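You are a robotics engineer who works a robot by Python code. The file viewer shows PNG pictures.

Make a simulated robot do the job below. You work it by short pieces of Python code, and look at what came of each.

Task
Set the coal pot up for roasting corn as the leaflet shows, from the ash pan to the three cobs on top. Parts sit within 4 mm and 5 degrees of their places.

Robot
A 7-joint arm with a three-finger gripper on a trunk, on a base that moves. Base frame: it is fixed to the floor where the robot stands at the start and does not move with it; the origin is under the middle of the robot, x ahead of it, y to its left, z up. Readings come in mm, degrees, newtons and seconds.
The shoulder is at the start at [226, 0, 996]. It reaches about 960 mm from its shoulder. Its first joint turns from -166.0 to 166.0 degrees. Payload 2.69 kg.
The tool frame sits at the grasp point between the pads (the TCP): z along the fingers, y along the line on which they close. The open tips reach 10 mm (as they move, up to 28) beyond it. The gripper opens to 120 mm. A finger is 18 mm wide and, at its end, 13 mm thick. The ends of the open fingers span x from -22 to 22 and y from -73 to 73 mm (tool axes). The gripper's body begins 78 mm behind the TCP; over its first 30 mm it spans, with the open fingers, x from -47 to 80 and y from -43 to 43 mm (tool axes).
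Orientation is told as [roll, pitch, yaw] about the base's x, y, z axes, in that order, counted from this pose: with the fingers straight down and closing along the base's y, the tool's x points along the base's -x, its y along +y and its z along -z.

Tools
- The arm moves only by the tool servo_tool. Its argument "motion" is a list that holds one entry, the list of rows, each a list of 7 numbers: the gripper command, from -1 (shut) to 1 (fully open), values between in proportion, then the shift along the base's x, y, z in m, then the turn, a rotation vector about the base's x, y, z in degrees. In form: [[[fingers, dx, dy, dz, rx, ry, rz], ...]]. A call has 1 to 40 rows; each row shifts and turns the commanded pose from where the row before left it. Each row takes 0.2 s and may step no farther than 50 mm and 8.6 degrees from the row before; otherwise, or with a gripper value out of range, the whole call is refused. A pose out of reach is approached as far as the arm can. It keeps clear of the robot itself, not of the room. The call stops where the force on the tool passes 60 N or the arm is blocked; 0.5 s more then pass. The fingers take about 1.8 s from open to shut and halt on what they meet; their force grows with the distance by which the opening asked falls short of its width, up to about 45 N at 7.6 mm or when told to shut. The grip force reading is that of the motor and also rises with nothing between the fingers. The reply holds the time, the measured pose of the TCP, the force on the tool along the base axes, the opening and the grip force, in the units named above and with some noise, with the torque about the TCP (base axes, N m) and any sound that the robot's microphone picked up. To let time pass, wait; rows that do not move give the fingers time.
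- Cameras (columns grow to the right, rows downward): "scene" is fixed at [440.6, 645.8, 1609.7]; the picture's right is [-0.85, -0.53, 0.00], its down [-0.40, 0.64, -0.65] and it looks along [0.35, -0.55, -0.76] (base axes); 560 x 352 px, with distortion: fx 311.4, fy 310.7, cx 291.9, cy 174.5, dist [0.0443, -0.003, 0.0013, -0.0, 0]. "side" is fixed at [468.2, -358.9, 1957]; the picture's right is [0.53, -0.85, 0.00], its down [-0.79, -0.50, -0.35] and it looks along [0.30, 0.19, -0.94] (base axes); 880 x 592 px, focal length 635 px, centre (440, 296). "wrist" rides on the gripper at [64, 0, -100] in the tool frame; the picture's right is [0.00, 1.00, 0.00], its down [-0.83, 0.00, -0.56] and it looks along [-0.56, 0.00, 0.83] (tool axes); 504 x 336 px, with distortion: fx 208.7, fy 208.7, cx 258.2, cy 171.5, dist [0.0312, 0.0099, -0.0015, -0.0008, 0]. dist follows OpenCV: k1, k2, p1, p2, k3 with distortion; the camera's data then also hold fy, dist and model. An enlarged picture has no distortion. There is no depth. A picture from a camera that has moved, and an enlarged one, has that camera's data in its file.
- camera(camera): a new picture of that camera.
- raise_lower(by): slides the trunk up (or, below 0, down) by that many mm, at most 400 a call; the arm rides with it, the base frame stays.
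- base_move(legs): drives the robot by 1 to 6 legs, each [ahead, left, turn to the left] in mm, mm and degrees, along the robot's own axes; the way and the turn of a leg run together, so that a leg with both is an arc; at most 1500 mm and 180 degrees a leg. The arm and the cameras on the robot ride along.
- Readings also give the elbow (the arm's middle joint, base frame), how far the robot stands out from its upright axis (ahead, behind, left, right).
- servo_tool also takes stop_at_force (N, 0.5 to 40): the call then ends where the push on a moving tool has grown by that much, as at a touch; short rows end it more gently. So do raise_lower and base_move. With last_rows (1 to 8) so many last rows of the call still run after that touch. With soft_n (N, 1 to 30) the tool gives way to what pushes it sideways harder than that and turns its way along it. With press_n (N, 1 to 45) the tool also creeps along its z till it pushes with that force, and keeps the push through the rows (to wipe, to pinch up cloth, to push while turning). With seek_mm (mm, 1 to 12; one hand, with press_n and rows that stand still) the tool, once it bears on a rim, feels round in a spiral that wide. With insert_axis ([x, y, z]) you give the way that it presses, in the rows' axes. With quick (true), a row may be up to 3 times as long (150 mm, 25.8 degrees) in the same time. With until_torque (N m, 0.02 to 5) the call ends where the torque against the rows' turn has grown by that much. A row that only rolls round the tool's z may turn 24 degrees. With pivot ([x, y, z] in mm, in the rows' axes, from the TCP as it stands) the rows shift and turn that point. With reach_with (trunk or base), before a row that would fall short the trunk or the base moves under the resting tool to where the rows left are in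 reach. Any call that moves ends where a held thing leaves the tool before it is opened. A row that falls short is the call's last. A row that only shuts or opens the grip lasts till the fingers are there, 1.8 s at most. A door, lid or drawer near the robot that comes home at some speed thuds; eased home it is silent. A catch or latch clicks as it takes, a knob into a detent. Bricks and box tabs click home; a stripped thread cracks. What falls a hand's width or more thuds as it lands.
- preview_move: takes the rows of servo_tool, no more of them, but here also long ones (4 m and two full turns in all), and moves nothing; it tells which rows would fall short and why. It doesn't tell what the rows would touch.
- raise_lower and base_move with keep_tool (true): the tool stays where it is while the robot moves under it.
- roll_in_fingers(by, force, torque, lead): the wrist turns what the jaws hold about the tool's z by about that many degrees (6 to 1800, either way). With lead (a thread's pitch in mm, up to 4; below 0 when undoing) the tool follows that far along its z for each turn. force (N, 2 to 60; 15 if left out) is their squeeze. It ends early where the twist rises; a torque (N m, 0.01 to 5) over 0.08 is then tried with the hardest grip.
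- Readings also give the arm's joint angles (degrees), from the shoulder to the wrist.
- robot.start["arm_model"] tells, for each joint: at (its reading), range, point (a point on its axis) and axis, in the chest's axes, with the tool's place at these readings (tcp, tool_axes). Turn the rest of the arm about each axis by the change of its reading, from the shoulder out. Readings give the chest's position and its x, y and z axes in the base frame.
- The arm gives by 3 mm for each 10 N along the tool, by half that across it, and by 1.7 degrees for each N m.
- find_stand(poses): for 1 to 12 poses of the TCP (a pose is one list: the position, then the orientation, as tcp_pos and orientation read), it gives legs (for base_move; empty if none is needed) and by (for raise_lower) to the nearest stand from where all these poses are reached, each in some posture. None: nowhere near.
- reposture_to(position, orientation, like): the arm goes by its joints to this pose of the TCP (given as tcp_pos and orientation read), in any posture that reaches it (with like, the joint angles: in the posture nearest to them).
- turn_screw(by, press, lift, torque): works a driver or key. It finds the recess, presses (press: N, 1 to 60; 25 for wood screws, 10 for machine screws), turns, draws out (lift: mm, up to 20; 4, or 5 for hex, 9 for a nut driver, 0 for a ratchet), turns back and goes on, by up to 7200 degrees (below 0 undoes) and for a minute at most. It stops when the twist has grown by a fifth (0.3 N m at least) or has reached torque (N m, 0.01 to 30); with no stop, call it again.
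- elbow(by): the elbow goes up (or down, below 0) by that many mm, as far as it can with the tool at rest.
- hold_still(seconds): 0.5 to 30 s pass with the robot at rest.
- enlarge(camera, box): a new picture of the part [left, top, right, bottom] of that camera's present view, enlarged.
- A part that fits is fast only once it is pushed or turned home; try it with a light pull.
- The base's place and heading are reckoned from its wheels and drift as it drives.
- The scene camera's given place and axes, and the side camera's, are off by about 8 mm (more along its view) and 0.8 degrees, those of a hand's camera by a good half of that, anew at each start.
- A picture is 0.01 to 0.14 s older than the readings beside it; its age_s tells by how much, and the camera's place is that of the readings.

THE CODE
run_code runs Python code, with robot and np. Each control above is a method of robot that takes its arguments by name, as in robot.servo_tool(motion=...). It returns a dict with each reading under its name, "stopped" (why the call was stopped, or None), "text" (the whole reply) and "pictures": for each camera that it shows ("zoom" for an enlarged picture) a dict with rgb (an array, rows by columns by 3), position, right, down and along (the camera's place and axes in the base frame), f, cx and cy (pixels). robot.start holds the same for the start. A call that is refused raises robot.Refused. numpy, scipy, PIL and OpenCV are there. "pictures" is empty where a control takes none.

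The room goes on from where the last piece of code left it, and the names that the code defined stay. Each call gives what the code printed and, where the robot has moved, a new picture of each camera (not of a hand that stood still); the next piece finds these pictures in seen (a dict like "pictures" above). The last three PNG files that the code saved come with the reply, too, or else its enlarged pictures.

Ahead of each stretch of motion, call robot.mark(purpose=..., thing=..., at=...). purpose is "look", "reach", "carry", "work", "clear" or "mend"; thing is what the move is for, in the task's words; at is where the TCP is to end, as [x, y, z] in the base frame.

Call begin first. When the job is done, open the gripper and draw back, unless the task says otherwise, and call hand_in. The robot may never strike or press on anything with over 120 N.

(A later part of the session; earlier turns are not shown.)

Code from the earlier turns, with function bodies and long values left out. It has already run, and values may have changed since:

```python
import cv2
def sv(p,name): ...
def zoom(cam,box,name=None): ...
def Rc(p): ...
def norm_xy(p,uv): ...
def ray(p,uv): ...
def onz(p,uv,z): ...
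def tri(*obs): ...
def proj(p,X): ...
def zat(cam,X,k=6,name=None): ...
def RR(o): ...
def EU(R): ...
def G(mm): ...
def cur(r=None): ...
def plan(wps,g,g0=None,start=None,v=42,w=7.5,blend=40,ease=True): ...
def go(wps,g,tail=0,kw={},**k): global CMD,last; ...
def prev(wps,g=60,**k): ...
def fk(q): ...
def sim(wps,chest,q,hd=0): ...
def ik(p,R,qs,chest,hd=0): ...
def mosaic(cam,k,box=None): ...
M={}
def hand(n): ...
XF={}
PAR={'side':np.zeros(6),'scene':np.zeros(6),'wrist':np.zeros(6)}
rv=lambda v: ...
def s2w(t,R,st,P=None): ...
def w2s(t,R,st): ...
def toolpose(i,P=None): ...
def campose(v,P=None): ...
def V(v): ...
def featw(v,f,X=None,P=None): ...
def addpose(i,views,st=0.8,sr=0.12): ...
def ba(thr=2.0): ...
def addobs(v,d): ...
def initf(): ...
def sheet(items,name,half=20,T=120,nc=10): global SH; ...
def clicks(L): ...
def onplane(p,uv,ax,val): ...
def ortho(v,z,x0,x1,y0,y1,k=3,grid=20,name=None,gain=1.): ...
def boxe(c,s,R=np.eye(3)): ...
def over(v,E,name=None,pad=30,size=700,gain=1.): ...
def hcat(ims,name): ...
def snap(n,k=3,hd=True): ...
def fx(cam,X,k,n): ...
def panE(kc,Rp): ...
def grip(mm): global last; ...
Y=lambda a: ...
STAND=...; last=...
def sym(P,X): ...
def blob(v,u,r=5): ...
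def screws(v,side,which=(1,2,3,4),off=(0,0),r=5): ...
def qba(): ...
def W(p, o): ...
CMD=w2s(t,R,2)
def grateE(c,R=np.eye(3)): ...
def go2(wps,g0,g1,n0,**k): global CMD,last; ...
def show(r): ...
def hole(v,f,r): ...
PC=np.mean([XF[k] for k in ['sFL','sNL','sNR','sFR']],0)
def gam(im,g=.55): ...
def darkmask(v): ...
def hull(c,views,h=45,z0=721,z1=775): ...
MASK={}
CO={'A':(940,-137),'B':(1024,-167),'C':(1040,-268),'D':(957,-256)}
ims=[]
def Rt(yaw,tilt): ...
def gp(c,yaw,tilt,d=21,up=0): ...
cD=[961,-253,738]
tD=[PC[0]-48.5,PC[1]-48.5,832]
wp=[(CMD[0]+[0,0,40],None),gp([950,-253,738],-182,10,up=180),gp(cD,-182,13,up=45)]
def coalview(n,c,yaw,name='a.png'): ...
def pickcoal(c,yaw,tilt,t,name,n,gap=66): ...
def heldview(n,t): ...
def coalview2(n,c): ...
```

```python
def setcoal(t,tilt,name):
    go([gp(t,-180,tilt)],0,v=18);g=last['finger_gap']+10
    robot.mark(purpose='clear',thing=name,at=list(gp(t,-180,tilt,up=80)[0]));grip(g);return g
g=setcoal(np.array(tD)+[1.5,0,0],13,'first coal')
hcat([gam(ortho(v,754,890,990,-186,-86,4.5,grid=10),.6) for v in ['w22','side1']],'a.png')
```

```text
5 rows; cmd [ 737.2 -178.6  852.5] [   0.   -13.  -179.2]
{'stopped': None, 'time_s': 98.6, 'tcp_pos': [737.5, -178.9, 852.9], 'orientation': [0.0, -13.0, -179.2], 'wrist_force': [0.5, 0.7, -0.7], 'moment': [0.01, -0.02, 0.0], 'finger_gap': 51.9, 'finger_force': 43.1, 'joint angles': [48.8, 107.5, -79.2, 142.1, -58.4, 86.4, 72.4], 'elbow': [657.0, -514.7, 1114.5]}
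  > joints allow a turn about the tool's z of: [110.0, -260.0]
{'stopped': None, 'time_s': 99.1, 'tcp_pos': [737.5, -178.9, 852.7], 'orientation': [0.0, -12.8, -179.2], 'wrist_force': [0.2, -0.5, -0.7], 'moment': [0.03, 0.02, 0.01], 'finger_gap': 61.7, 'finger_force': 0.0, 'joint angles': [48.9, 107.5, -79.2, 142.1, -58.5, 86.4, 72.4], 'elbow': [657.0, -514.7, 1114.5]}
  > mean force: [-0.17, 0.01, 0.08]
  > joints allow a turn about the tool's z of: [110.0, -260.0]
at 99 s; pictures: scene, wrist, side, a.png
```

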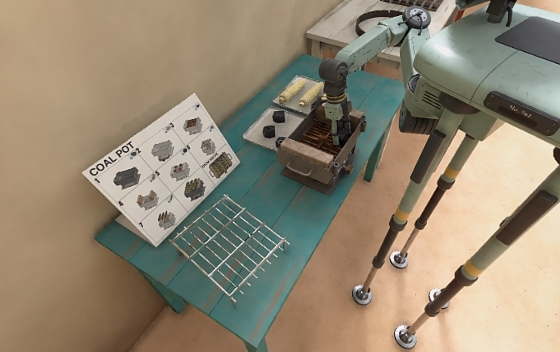

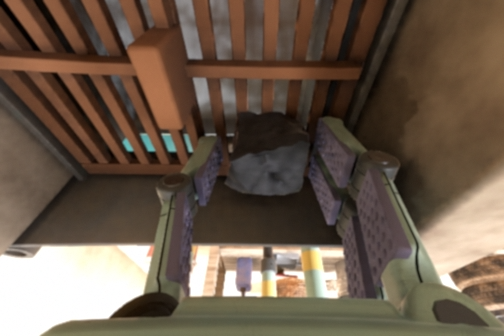

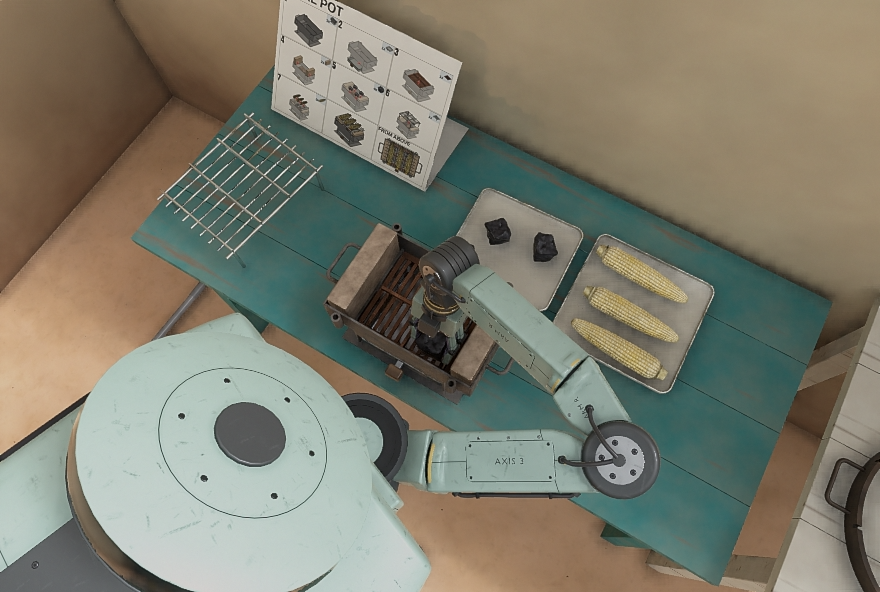

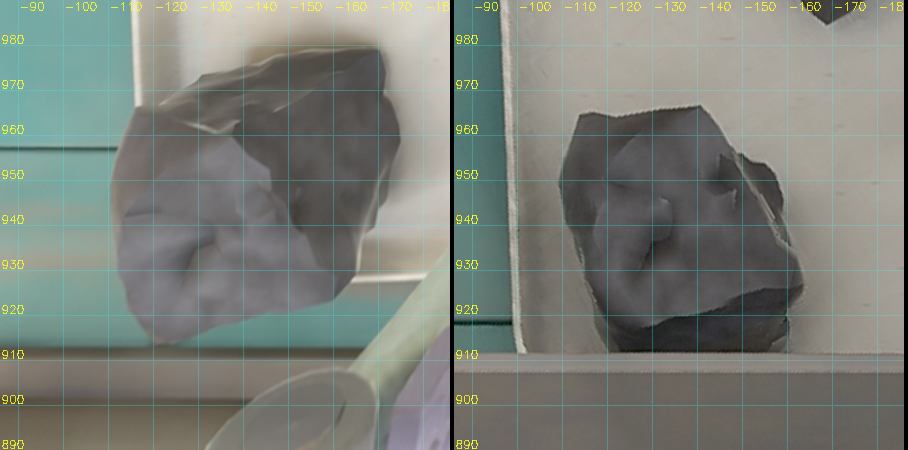

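```python
def tocoal(c,yaw,tilt,name,n,g0,g1):
    robot.mark(purpose='reach',thing=name,at=list(gp(c,yaw,tilt)[0]))
    c=np.array(c,float);t=s2w(*CMD,STAND)[0];m=c.copy();m[0]=min(c[0],960);m[1]=c[1]+(t[1]-c[1])*(c[0]-m[0])/(c[0]-t[0]);m[2]=738
    go2([([CMD[0][0]+5,CMD[0][1],938],None),gp(m,yaw if c[0]<970 else (2*yaw-180)/3,tilt,up=180),gp(c,yaw,tilt,up=45)],g0,g1,4,blend=40)
    snap(n,hd=False);coalview(n,c,yaw)
cA=[942,-134,742];tA=[PC[0]-48.5,PC[1]+48.5,836]
tocoal(cA,-165,9,'second coal',24,g,62)
```

```text
13 rows; cmd [ 952.1 -121.8  807.8] [  -0.    -9.  -164.2]
{'stopped': None, 'time_s': 102.1, 'tcp_pos': [952.5, -122.8, 806.7], 'orientation': [0.1, -9.0, -164.1], 'wrist_force': [0.5, -0.8, 0.5], 'moment': [-0.01, 0.0, -0.01], 'finger_gap': 61.7, 'finger_force': 0.0, 'joint angles': [21.5, 101.3, -93.1, 104.2, -73.3, 90.6, 46.3], 'elbow': [792.7, -416.3, 1069.0]}
  > joints allow a turn about the tool's z of: [130.0, -220.0]
pose 24 [ 952.6 -123.2  806.7] [0.08, -8.95, -163.92] cmd diff [ 0.5 -1.4 -1.1] [-0.06, -0.07, 0.26]
at 102 s; pictures: scene, wrist, side, a.png
```

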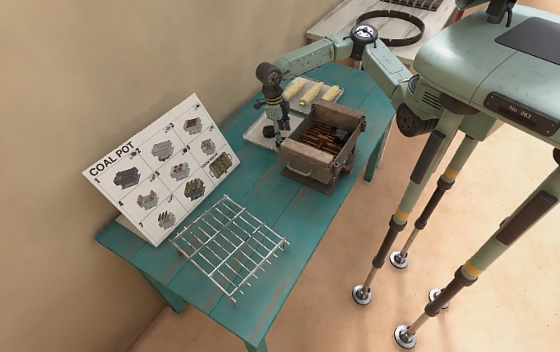

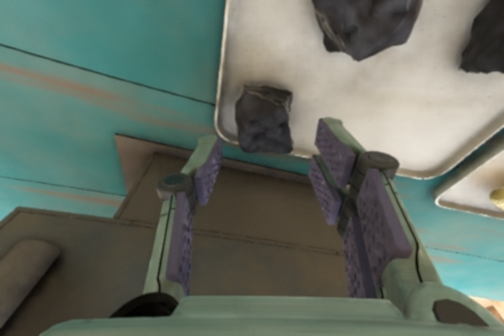

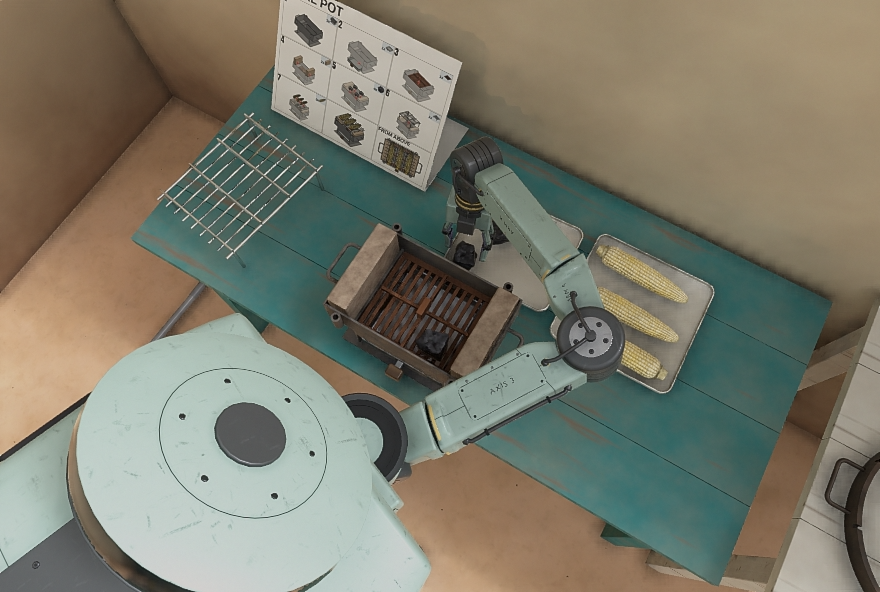

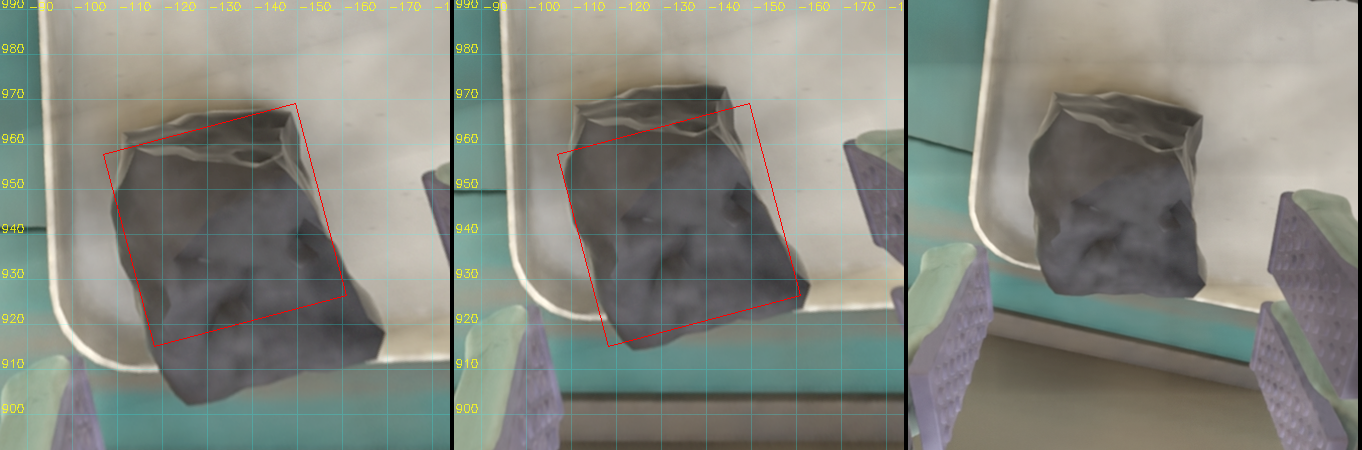

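```python
pickcoal([941.5,-133,742],-163,9,tA,'second coal',25,gap=58);heldview(25,tA)
```

```text
4 rows; cmd [ 951.5 -120.7  762.8] [  -0.    -9.  -162.2]
{'stopped': None, 'time_s': 103.3, 'tcp_pos': [952.2, -119.5, 763.4], 'orientation': [0.1, -9.0, -162.1], 'wrist_force': [-0.3, 0.8, 1.1], 'moment': [0.01, 0.0, -0.05], 'finger_gap': 57.7, 'finger_force': 0.0, 'joint angles': [20.6, 98.3, -97.1, 104.6, -77.4, 87.5, 45.1], 'elbow': [798.6, -413.5, 1048.2]}
  > joints allow a turn about the tool's z of: [130.0, -210.0]
{'stopped': None, 'time_s': 104.5, 'tcp_pos': [952.2, -119.5, 763.6], 'orientation': [0.1, -9.0, -162.1], 'wrist_force': [-0.2, -0.2, -0.4], 'moment': [0.02, 0.01, 0.0], 'finger_gap': 46.4, 'finger_force': 42.8, 'joint angles': [20.6, 98.3, -97.1, 104.7, -77.4, 87.5, 45.1], 'elbow': [798.3, -415.0, 1046.0]}
  > mean force: [-0.11, -0.16, 0.13]
  > joints allow a turn about the tool's z of: [130.0, -210.0]
14 rows; cmd [732.8 -81.6 901.8] [   0.    -9.  -179.2]
{'stopped': None, 'time_s': 107.8, 'tcp_pos': [733.5, -83.6, 904.1], 'orientation': [0.3, -9.1, -179.2], 'wrist_force': [1.2, -0.2, -0.6], 'moment': [-0.01, -0.02, 0.02], 'finger_gap': 46.4, 'finger_force': 42.9, 'joint angles': [29.4, 108.6, -70.4, 137.2, -54.1, 89.1, 90.5], 'elbow': [748.1, -444.0, 1127.2]}
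  > joints allow a turn about the tool's z of: [90.0, -270.0]
pose 25 [733.7 -83.  903.6] [0.28, -9.09, -179.04] cmd diff [ 0.8 -1.4  1.8] [-0.28, 0.08, 0.17]
held centre [724.  -91.3 882.8] target [723.2 -89.8 836. ]
at 108 s; pictures: scene, wrist, side, a.png
```

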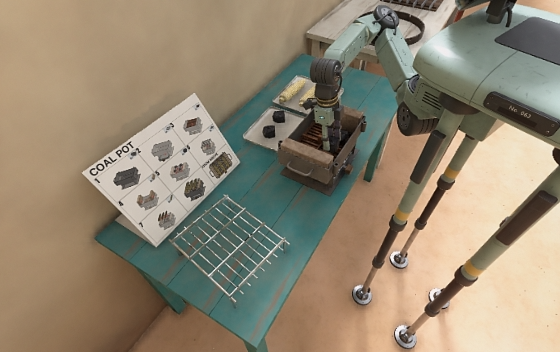

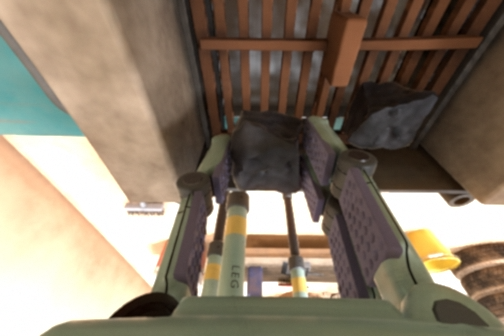

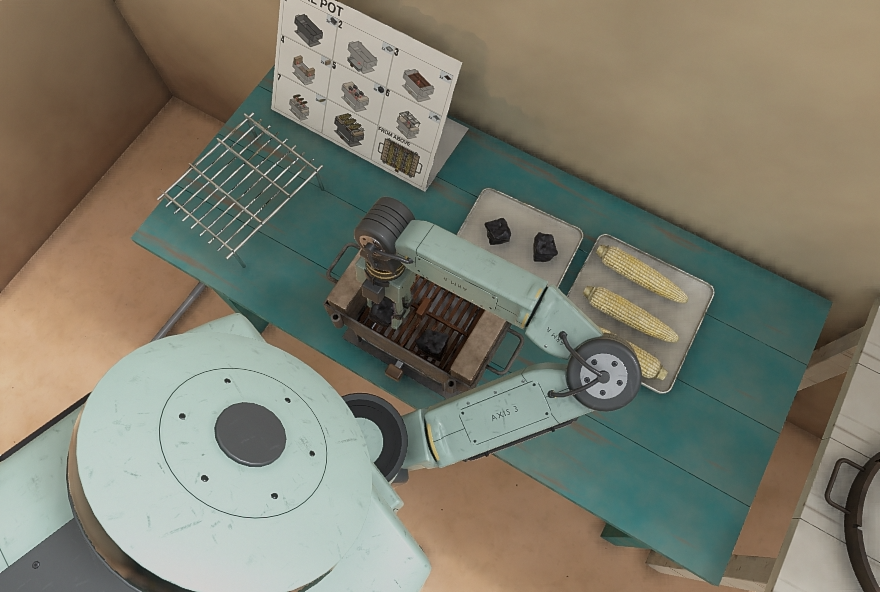

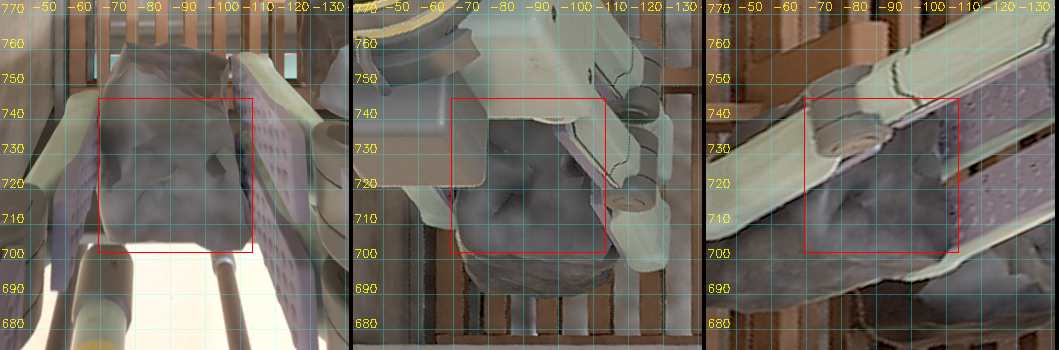

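```python
def show(r):
    print({k:r[k] for k in ['stopped','tcp_pos','orientation','wrist_force','moment','finger_gap','finger_force','elbow'] if k in r})
    for l in r['text'].split('\n'):
        if l.split(':')[0] not in robot.start and not l.startswith(('joints allow','stopped in')): print('  >',l)
g=setcoal(np.array(tA)+[-.5,.5,-.5],9,'second coal')
cC=[1043,-267,738];tC=[PC[0]+48.5,PC[1]-48.5,832]
cC[2]-=3;tC[2]-=3
tocoal(cC,-149,0,'third coal',26,g,58)
```

```text
5 rows; cmd [732.3 -81.1 856.3] [   0.    -9.  -179.2]
{'stopped': None, 'tcp_pos': [732.5, -80.9, 856.8], 'orientation': [0.1, -8.8, -179.2], 'wrist_force': [0.4, 0.6, -0.4], 'moment': [0.03, 0.01, 0.0], 'finger_gap': 46.4, 'finger_force': 43.4, 'elbow': [757.4, -442.4, 1112.0]}
{'stopped': None, 'tcp_pos': [732.4, -81.0, 857.1], 'orientation': [0.0, -8.8, -179.1], 'wrist_force': [0.1, 1.0, -0.7], 'moment': [-0.02, 0.01, -0.01], 'finger_gap': 56.5, 'finger_force': 0.1, 'elbow': [757.4, -442.4, 1112.0]}
  > mean force: [-0.11, 0.04, -0.32]
15 rows; cmd [1051.8 -254.2  801.1] [  -0.    -0.  -148.2]
{'stopped': None, 'tcp_pos': [1050.7, -256.2, 801.6], 'orientation': [0.0, -0.2, -148.2], 'wrist_force': [0.6, 1.0, 0.1], 'moment': [-0.01, 0.02, 0.01], 'finger_gap': 56.5, 'finger_force': 0.2, 'elbow': [755.5, -467.6, 1022.7]}
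pose 26 [1051.6 -255.9  801.3] [-0.01, -0.19, -148.04] cmd diff [-0.2 -1.7  0.3] [-0.1, 0.16, 0.13]
at 113 s; pictures: scene, wrist, side, a.png
```

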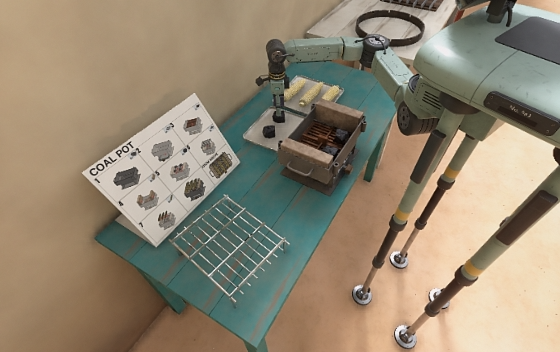

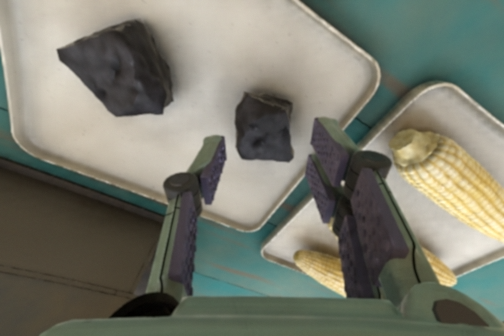

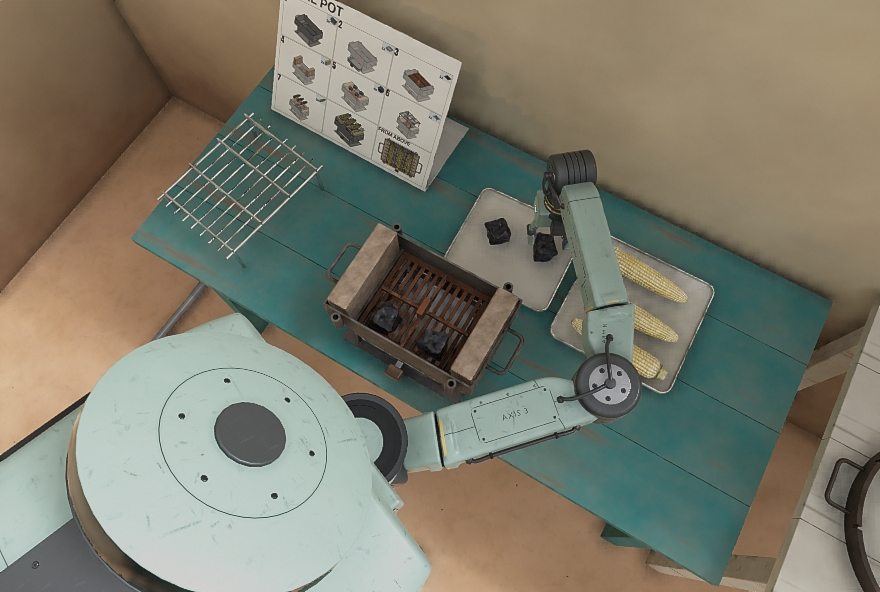

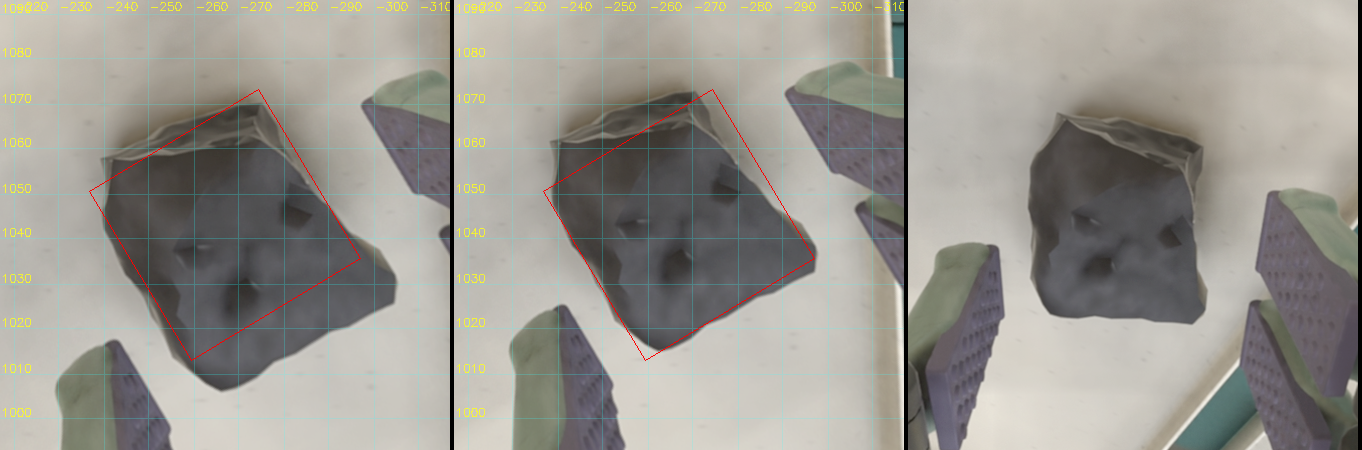

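```python
pickcoal([1043,-265,735],-149,0,tC,'third coal',27,gap=57);heldview(27,tC)
```

```text
4 rows; cmd [1051.8 -252.2  756.1] [  -0.    -0.  -148.2]
{'stopped': None, 'tcp_pos': [1051.5, -253.5, 757.0], 'orientation': [0.1, -0.1, -148.3], 'wrist_force': [-0.4, 0.5, 0.5], 'moment': [-0.04, 0.01, -0.02], 'finger_gap': 56.5, 'finger_force': 0.1, 'elbow': [758.1, -463.9, 1001.3]}
{'stopped': None, 'tcp_pos': [1051.5, -253.3, 757.0], 'orientation': [0.1, 0.0, -148.2], 'wrist_force': [-0.6, 0.0, 1.3], 'moment': [0.02, -0.02, 0.02], 'finger_gap': 46.3, 'finger_force': 43.2, 'elbow': [755.7, -466.5, 999.5]}
  > mean force: [0.25, 0.0, 0.33]
13 rows; cmd [ 827.9 -177.2  895.1] [   0.    -0.  -179.2]
{'stopped': None, 'tcp_pos': [827.4, -176.2, 897.5], 'orientation': [0.2, 0.2, -179.0], 'wrist_force': [0.3, -0.1, -0.6], 'moment': [0.0, 0.03, -0.01], 'finger_gap': 46.3, 'finger_force': 42.7, 'elbow': [681.1, -508.3, 1105.2]}
pose 27 [ 827.1 -176.4  895.9] [0.15, 0.16, -178.84] cmd diff [-0.9  0.9  0.8] [-0.15, -0.17, 0.33]
held centre [ 819.4 -186.   874.8] target [ 820.2 -186.8  829. ]
at 119 s; pictures: scene, wrist, side, a.png
```

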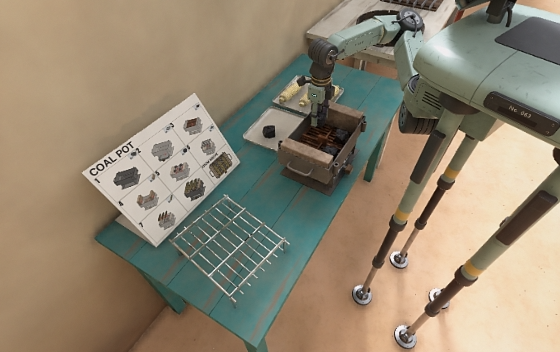

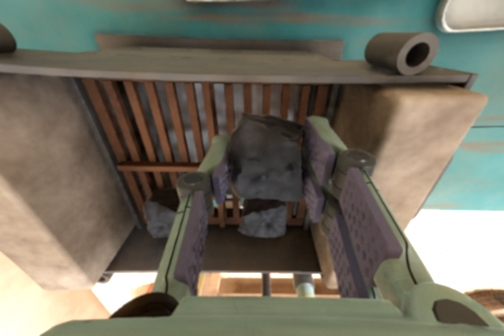

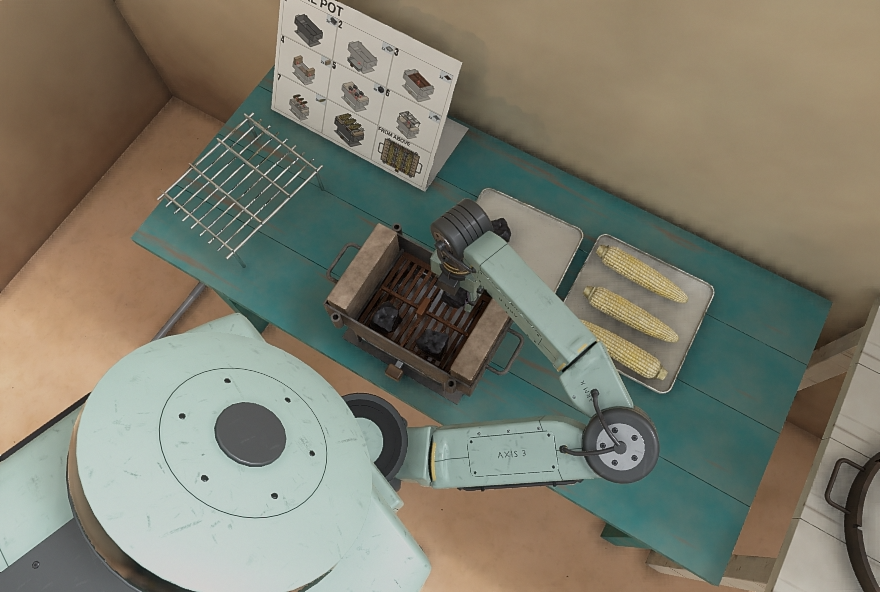

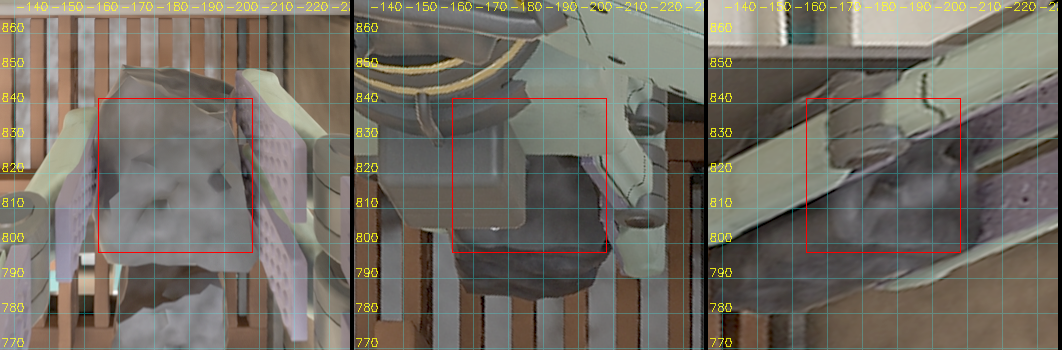

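```python
g=setcoal(np.array(tC)+[.5,0,0],0,'third coal')
cB=[1028,-167,735];tB=[PC[0]+48.5,PC[1]+48.5,829]
tocoal(cB,-139,0,'fourth coal',28,g,64)
```

```text
5 rows; cmd [ 828.4 -177.2  850.1] [   0.    -0.  -179.2]
{'stopped': None, 'tcp_pos': [828.4, -176.1, 850.4], 'orientation': [0.2, 0.3, -179.0], 'wrist_force': [1.0, -0.1, -1.0], 'moment': [0.0, -0.01, 0.02], 'finger_gap': 46.3, 'finger_force': 43.0, 'elbow': [685.5, -509.2, 1086.9]}
{'stopped': None, 'tcp_pos': [828.3, -176.1, 850.6], 'orientation': [0.1, 0.3, -179.0], 'wrist_force': [0.6, 0.0, 0.5], 'moment': [-0.02, -0.02, -0.02], 'finger_gap': 56.2, 'finger_force': 0.1, 'elbow': [685.5, -509.2, 1086.9]}
  > mean force: [-0.29, -0.03, -0.16]
12 rows; cmd [1035.4 -154.4  801.1] [  -0.    -0.  -138.2]
{'stopped': None, 'tcp_pos': [1034.1, -155.1, 801.2], 'orientation': [0.1, -0.1, -138.0], 'wrist_force': [0.8, -0.1, 0.0], 'moment': [0.01, 0.04, -0.01], 'finger_gap': 63.8, 'finger_force': 0.1, 'elbow': [793.1, -423.3, 1023.0]}
pose 28 [1033.6 -155.2  801.1] [0.13, -0.1, -137.91] cmd diff [-1.8 -0.8  0.1] [-0.16, -0.01, 0.25]
at 124 s; pictures: scene, wrist, side, a.png
```

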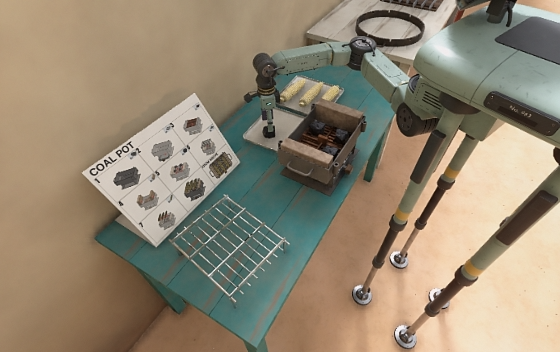

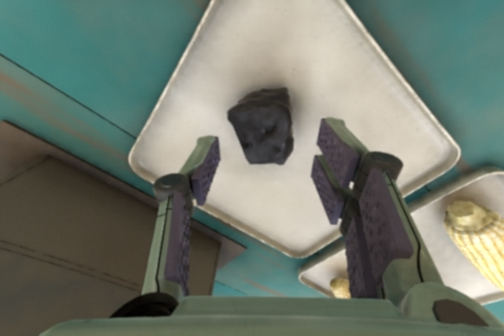

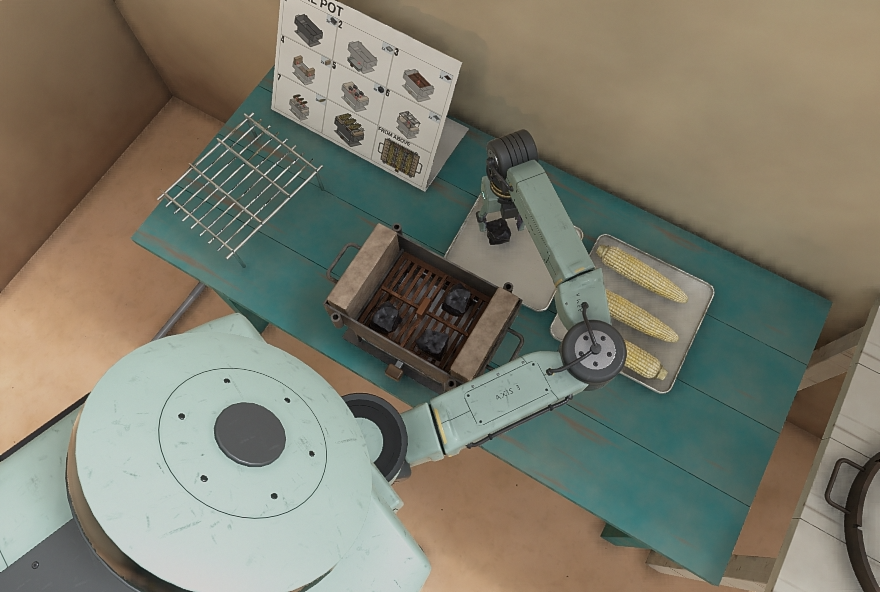

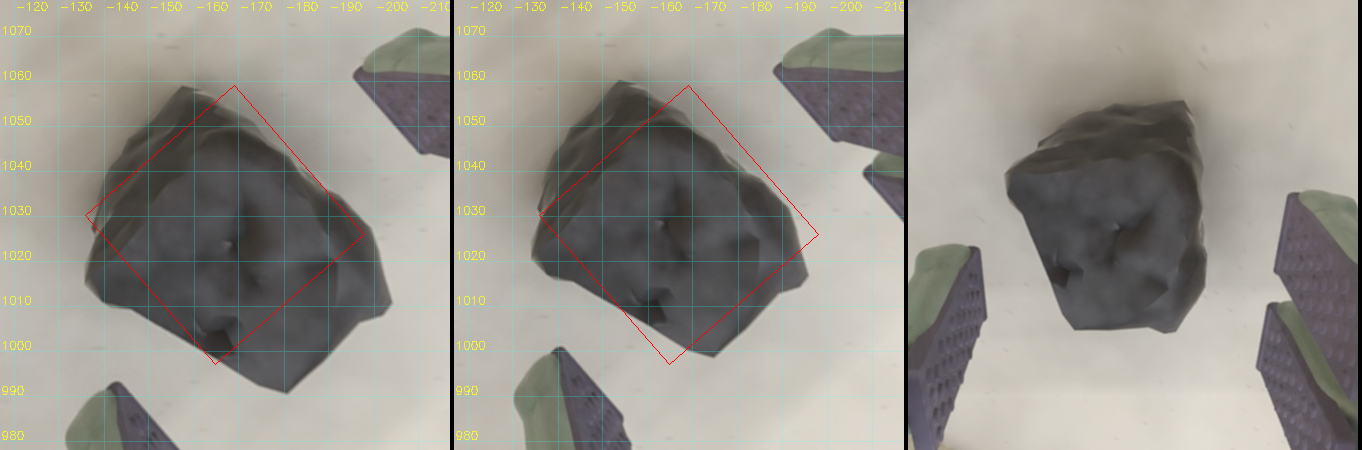

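```python
pickcoal([1027.5,-164.5,735],-137,0,tB,'fourth coal',29,gap=63);heldview(29,tB)
```

```text
4 rows; cmd [1034.9 -152.   756.1] [  -0.    -0.  -136.2]
{'stopped': None, 'tcp_pos': [1033.7, -151.0, 755.2], 'orientation': [0.0, -0.2, -136.2], 'wrist_force': [-0.9, -0.2, -0.5], 'moment': [-0.02, -0.04, -0.03], 'finger_gap': 63.8, 'finger_force': 0.0, 'elbow': [793.2, -419.9, 1003.0]}
{'stopped': None, 'tcp_pos': [1033.6, -151.1, 755.6], 'orientation': [0.0, -0.1, -136.3], 'wrist_force': [-0.1, -0.1, 1.0], 'moment': [-0.01, 0.0, 0.02], 'finger_gap': 46.4, 'finger_force': 43.2, 'elbow': [793.2, -419.9, 1003.0]}
  > mean force: [-0.01, -0.05, 0.02]
13 rows; cmd [826.5 -80.3 895.1] [   0.    -0.  -179.2]
{'stopped': None, 'tcp_pos': [823.9, -80.0, 893.7], 'orientation': [0.3, 0.0, -179.2], 'wrist_force': [-0.6, 0.4, 0.1], 'moment': [0.01, 0.03, -0.01], 'finger_gap': 46.4, 'finger_force': 43.5, 'elbow': [755.5, -433.5, 1123.8]}
pose 29 [824.2 -80.1 894.1] [0.26, 0.01, -179.04] cmd diff [-2.3  0.2 -0.9] [-0.26, -0.01, 0.13]
held centre [817.9 -89.7 873.1] target [820.2 -89.8 829. ]
at 129 s; pictures: scene, wrist, side, a.png
```

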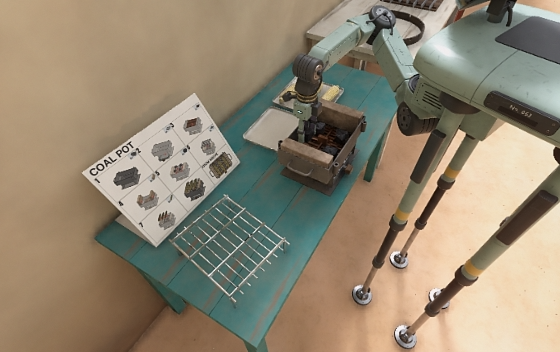

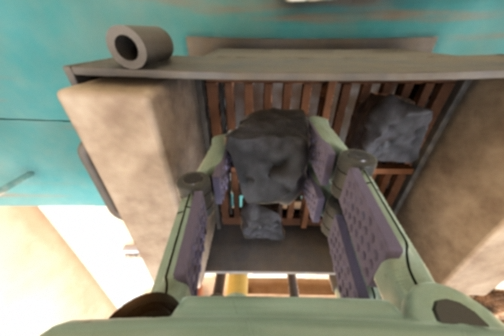

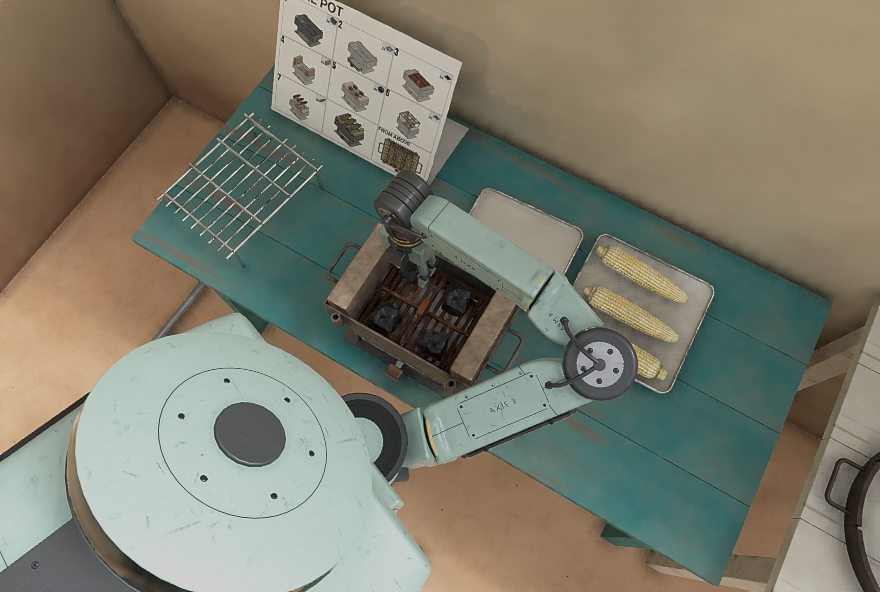

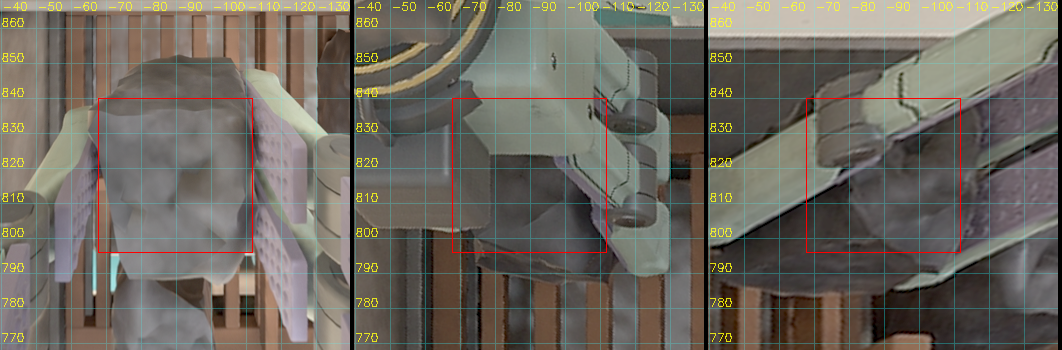

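```python
g=setcoal(np.array(tB)+[1.5,0,0],0,'fourth coal')
for v in ['hscene23','hscene25','hscene27','hscene29']:screws(v,'t')
M['rs']=mosaic('side',6,[150,100,340,285]);M['rc']=mosaic('scene',6,[160,185,300,312])
hcat([ortho('rs',792,660,1000,200,495,2.4),ortho('rc',792,660,1000,200,495,2.4)],'a.png')
sheet([('w27','sFR'),('w29','sFL'),('w25','sNR'),('w23','sNL')],'b.png',half=75,T=300,nc=4)
```

```text
5 rows; cmd [828.  -80.2 850.1] [   0.    -0.  -179.2]
{'stopped': None, 'tcp_pos': [827.7, -80.4, 850.7], 'orientation': [0.3, -0.1, -179.2], 'wrist_force': [0.0, 0.0, -0.9], 'moment': [0.0, 0.0, 0.01], 'finger_gap': 46.4, 'finger_force': 43.7, 'elbow': [761.2, -435.4, 1110.2]}
{'stopped': None, 'tcp_pos': [827.6, -80.3, 850.8], 'orientation': [0.3, -0.1, -179.2], 'wrist_force': [0.1, 0.5, 0.3], 'moment': [0.01, -0.03, 0.03], 'finger_gap': 56.1, 'finger_force': 0.0, 'elbow': [761.2, -435.4, 1110.2]}
  > mean force: [-0.16, -0.06, -0.42]
at 131 s; pictures: scene, wrist, side, a.png, b.png
```

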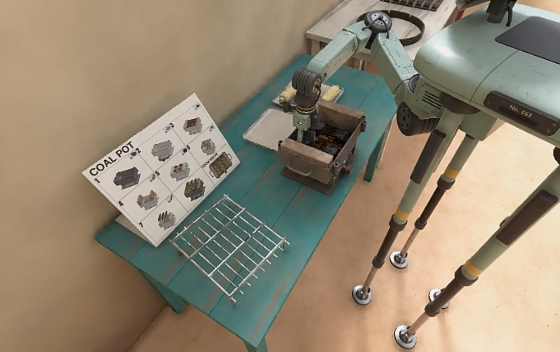

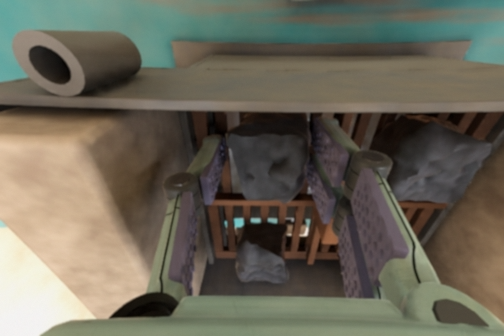

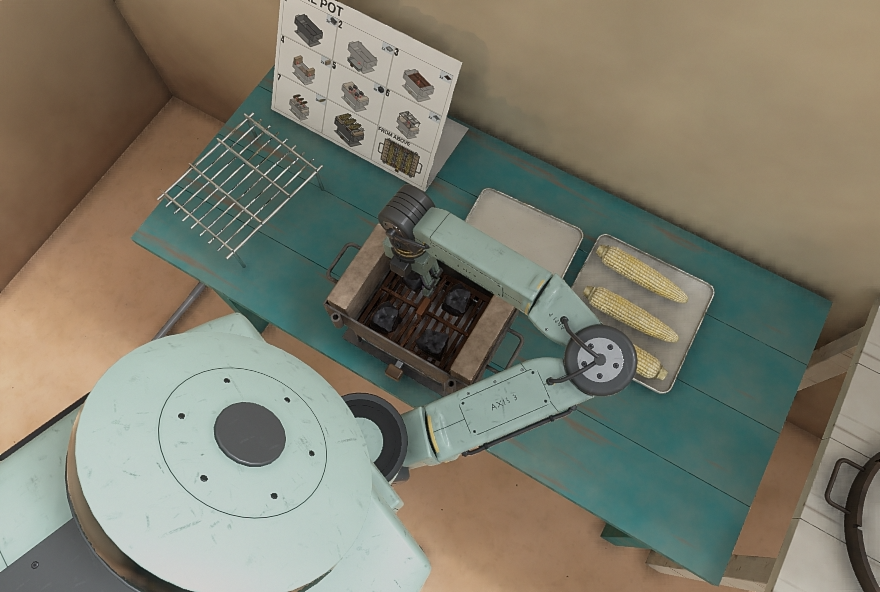

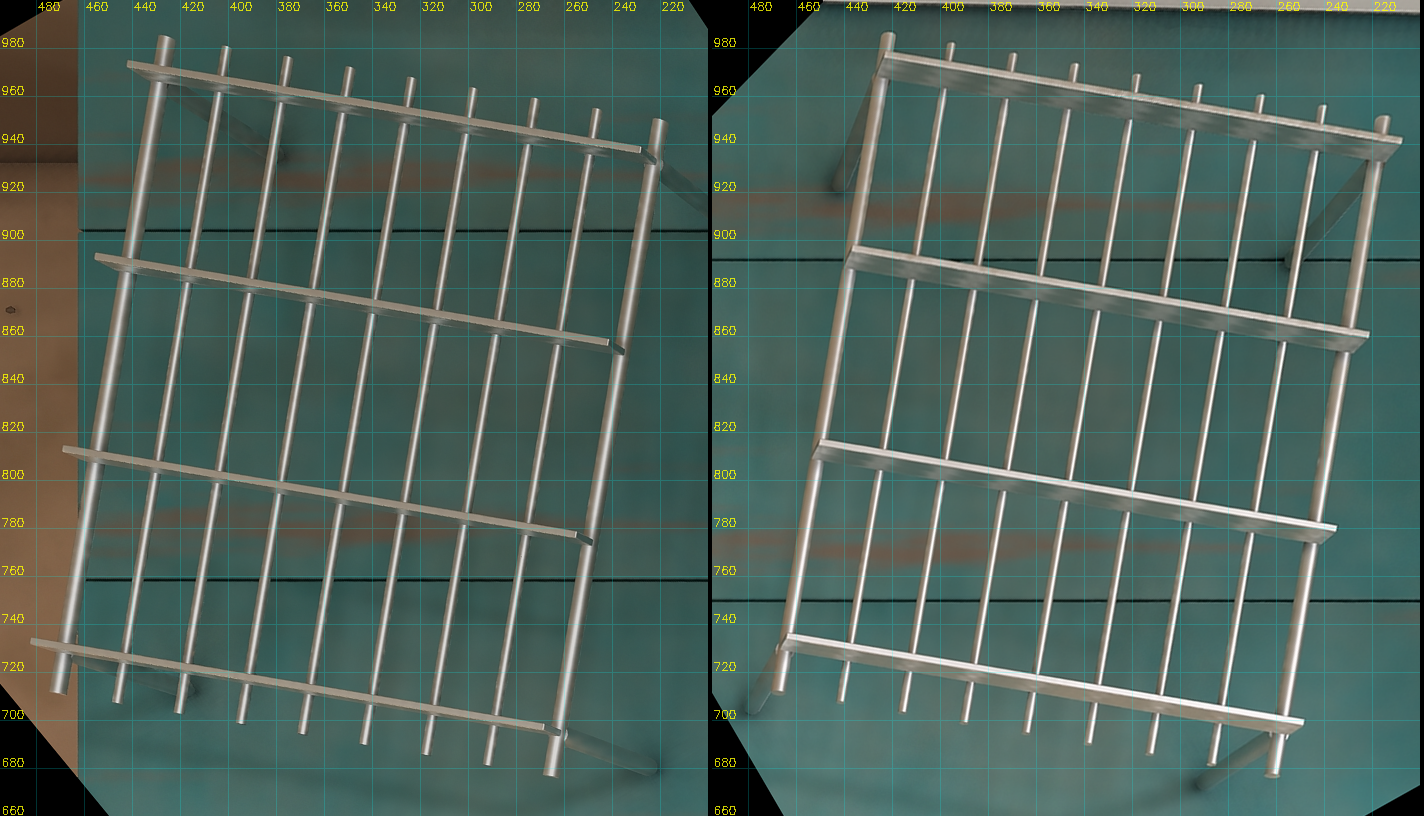

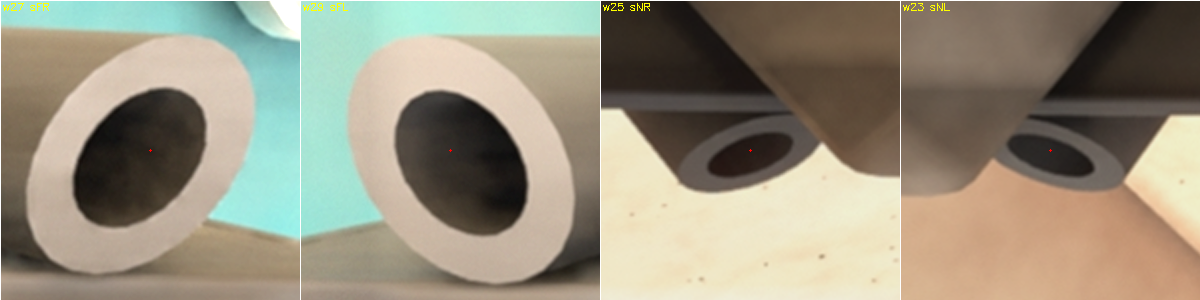

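```python
clicks([(140.5,157.5),(460.5,164),(750.5,154),(1050,154.5)]);qba()
for k in ['side','scene','wrist','st2']:print(k,PAR[k].round(2).tolist())
PC=np.mean([XF[k] for k in ['sFL','sNL','sNR','sFR']],0);print(PC,{k:XF[k].round(2).tolist() for k in ['sFL','sNL','sNR','sFR']})
rk=np.array([831,346,792.5]);ry=-9.43
robot.mark(purpose='reach',thing='rack',at=list(W(rk+[0,0,27.5],Y(ry-90))[0]))
go2([([CMD[0][0],CMD[0][1],950],None),W([831,290,925],Y(ry-93)),W(rk+[0,0,62],Y(ry-90))],g,100,3,blend=35)
snap(30)
def rackE(c,R,leg=74):
    E=[]
    for j in range(-4,5):E.append((c+R@[-138.5,26*j,0],c+R@[138.5,26*j,0]))
    for a in(-120,-40,40,120):E.append((c+R@[a,-108,14.5],c+R@[a,108,14.5]))
    for a in(-120,120):
        for b in(-104,104):E.append((c+R@[a,b,0],c+R@[a,b,-leg]))
    return E
over('w30',rackE(rk,rv([0,0,ry])),'a.png',size=1400)
fx('side',PC,4,'t1');hcat([gam(ortho('t1',847,660,885,-300,25,2.6),.7)],'b.png')
```

```text
[]
side [-9.45, -12.52, -2.96, 0.34, 0.55, -1.66]
scene [8.03, -13.88, -6.69, 0.13, -0.12, -1.68]
wrist [2.39, -6.32, 0.95, 0.3, -0.25, -0.55]
st2 [-6.8, -8.9, -0.07, -0.0, -0.0, -0.85]
[ 771.7 -138.3  873.9] {'sFL': [875.58, -18.65, 873.88], 'sNL': [667.96, -18.39, 873.87], 'sNR': [667.73, -257.96, 873.88], 'sFR': [875.58, -258.19, 873.87]}
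17 rows; cmd [830.6 355.7 854.6] [ -0.    0.  -98.6]
{'stopped': None, 'tcp_pos': [827.6, 355.0, 854.9], 'orientation': [0.1, -0.1, -98.3], 'wrist_force': [-0.3, -0.7, -0.6], 'moment': [0.02, 0.03, 0.01], 'finger_gap': 99.5, 'finger_force': 0.0, 'elbow': [792.1, -5.9, 1067.4]}
pose 30 [827.8 354.7 855.4] [0.16, -0.17, -98.18] cmd diff [-2.9 -1.   0.9] [-0.19, -0.13, 0.4]
at 135 s; pictures: scene, wrist, side, a.png, b.png
```

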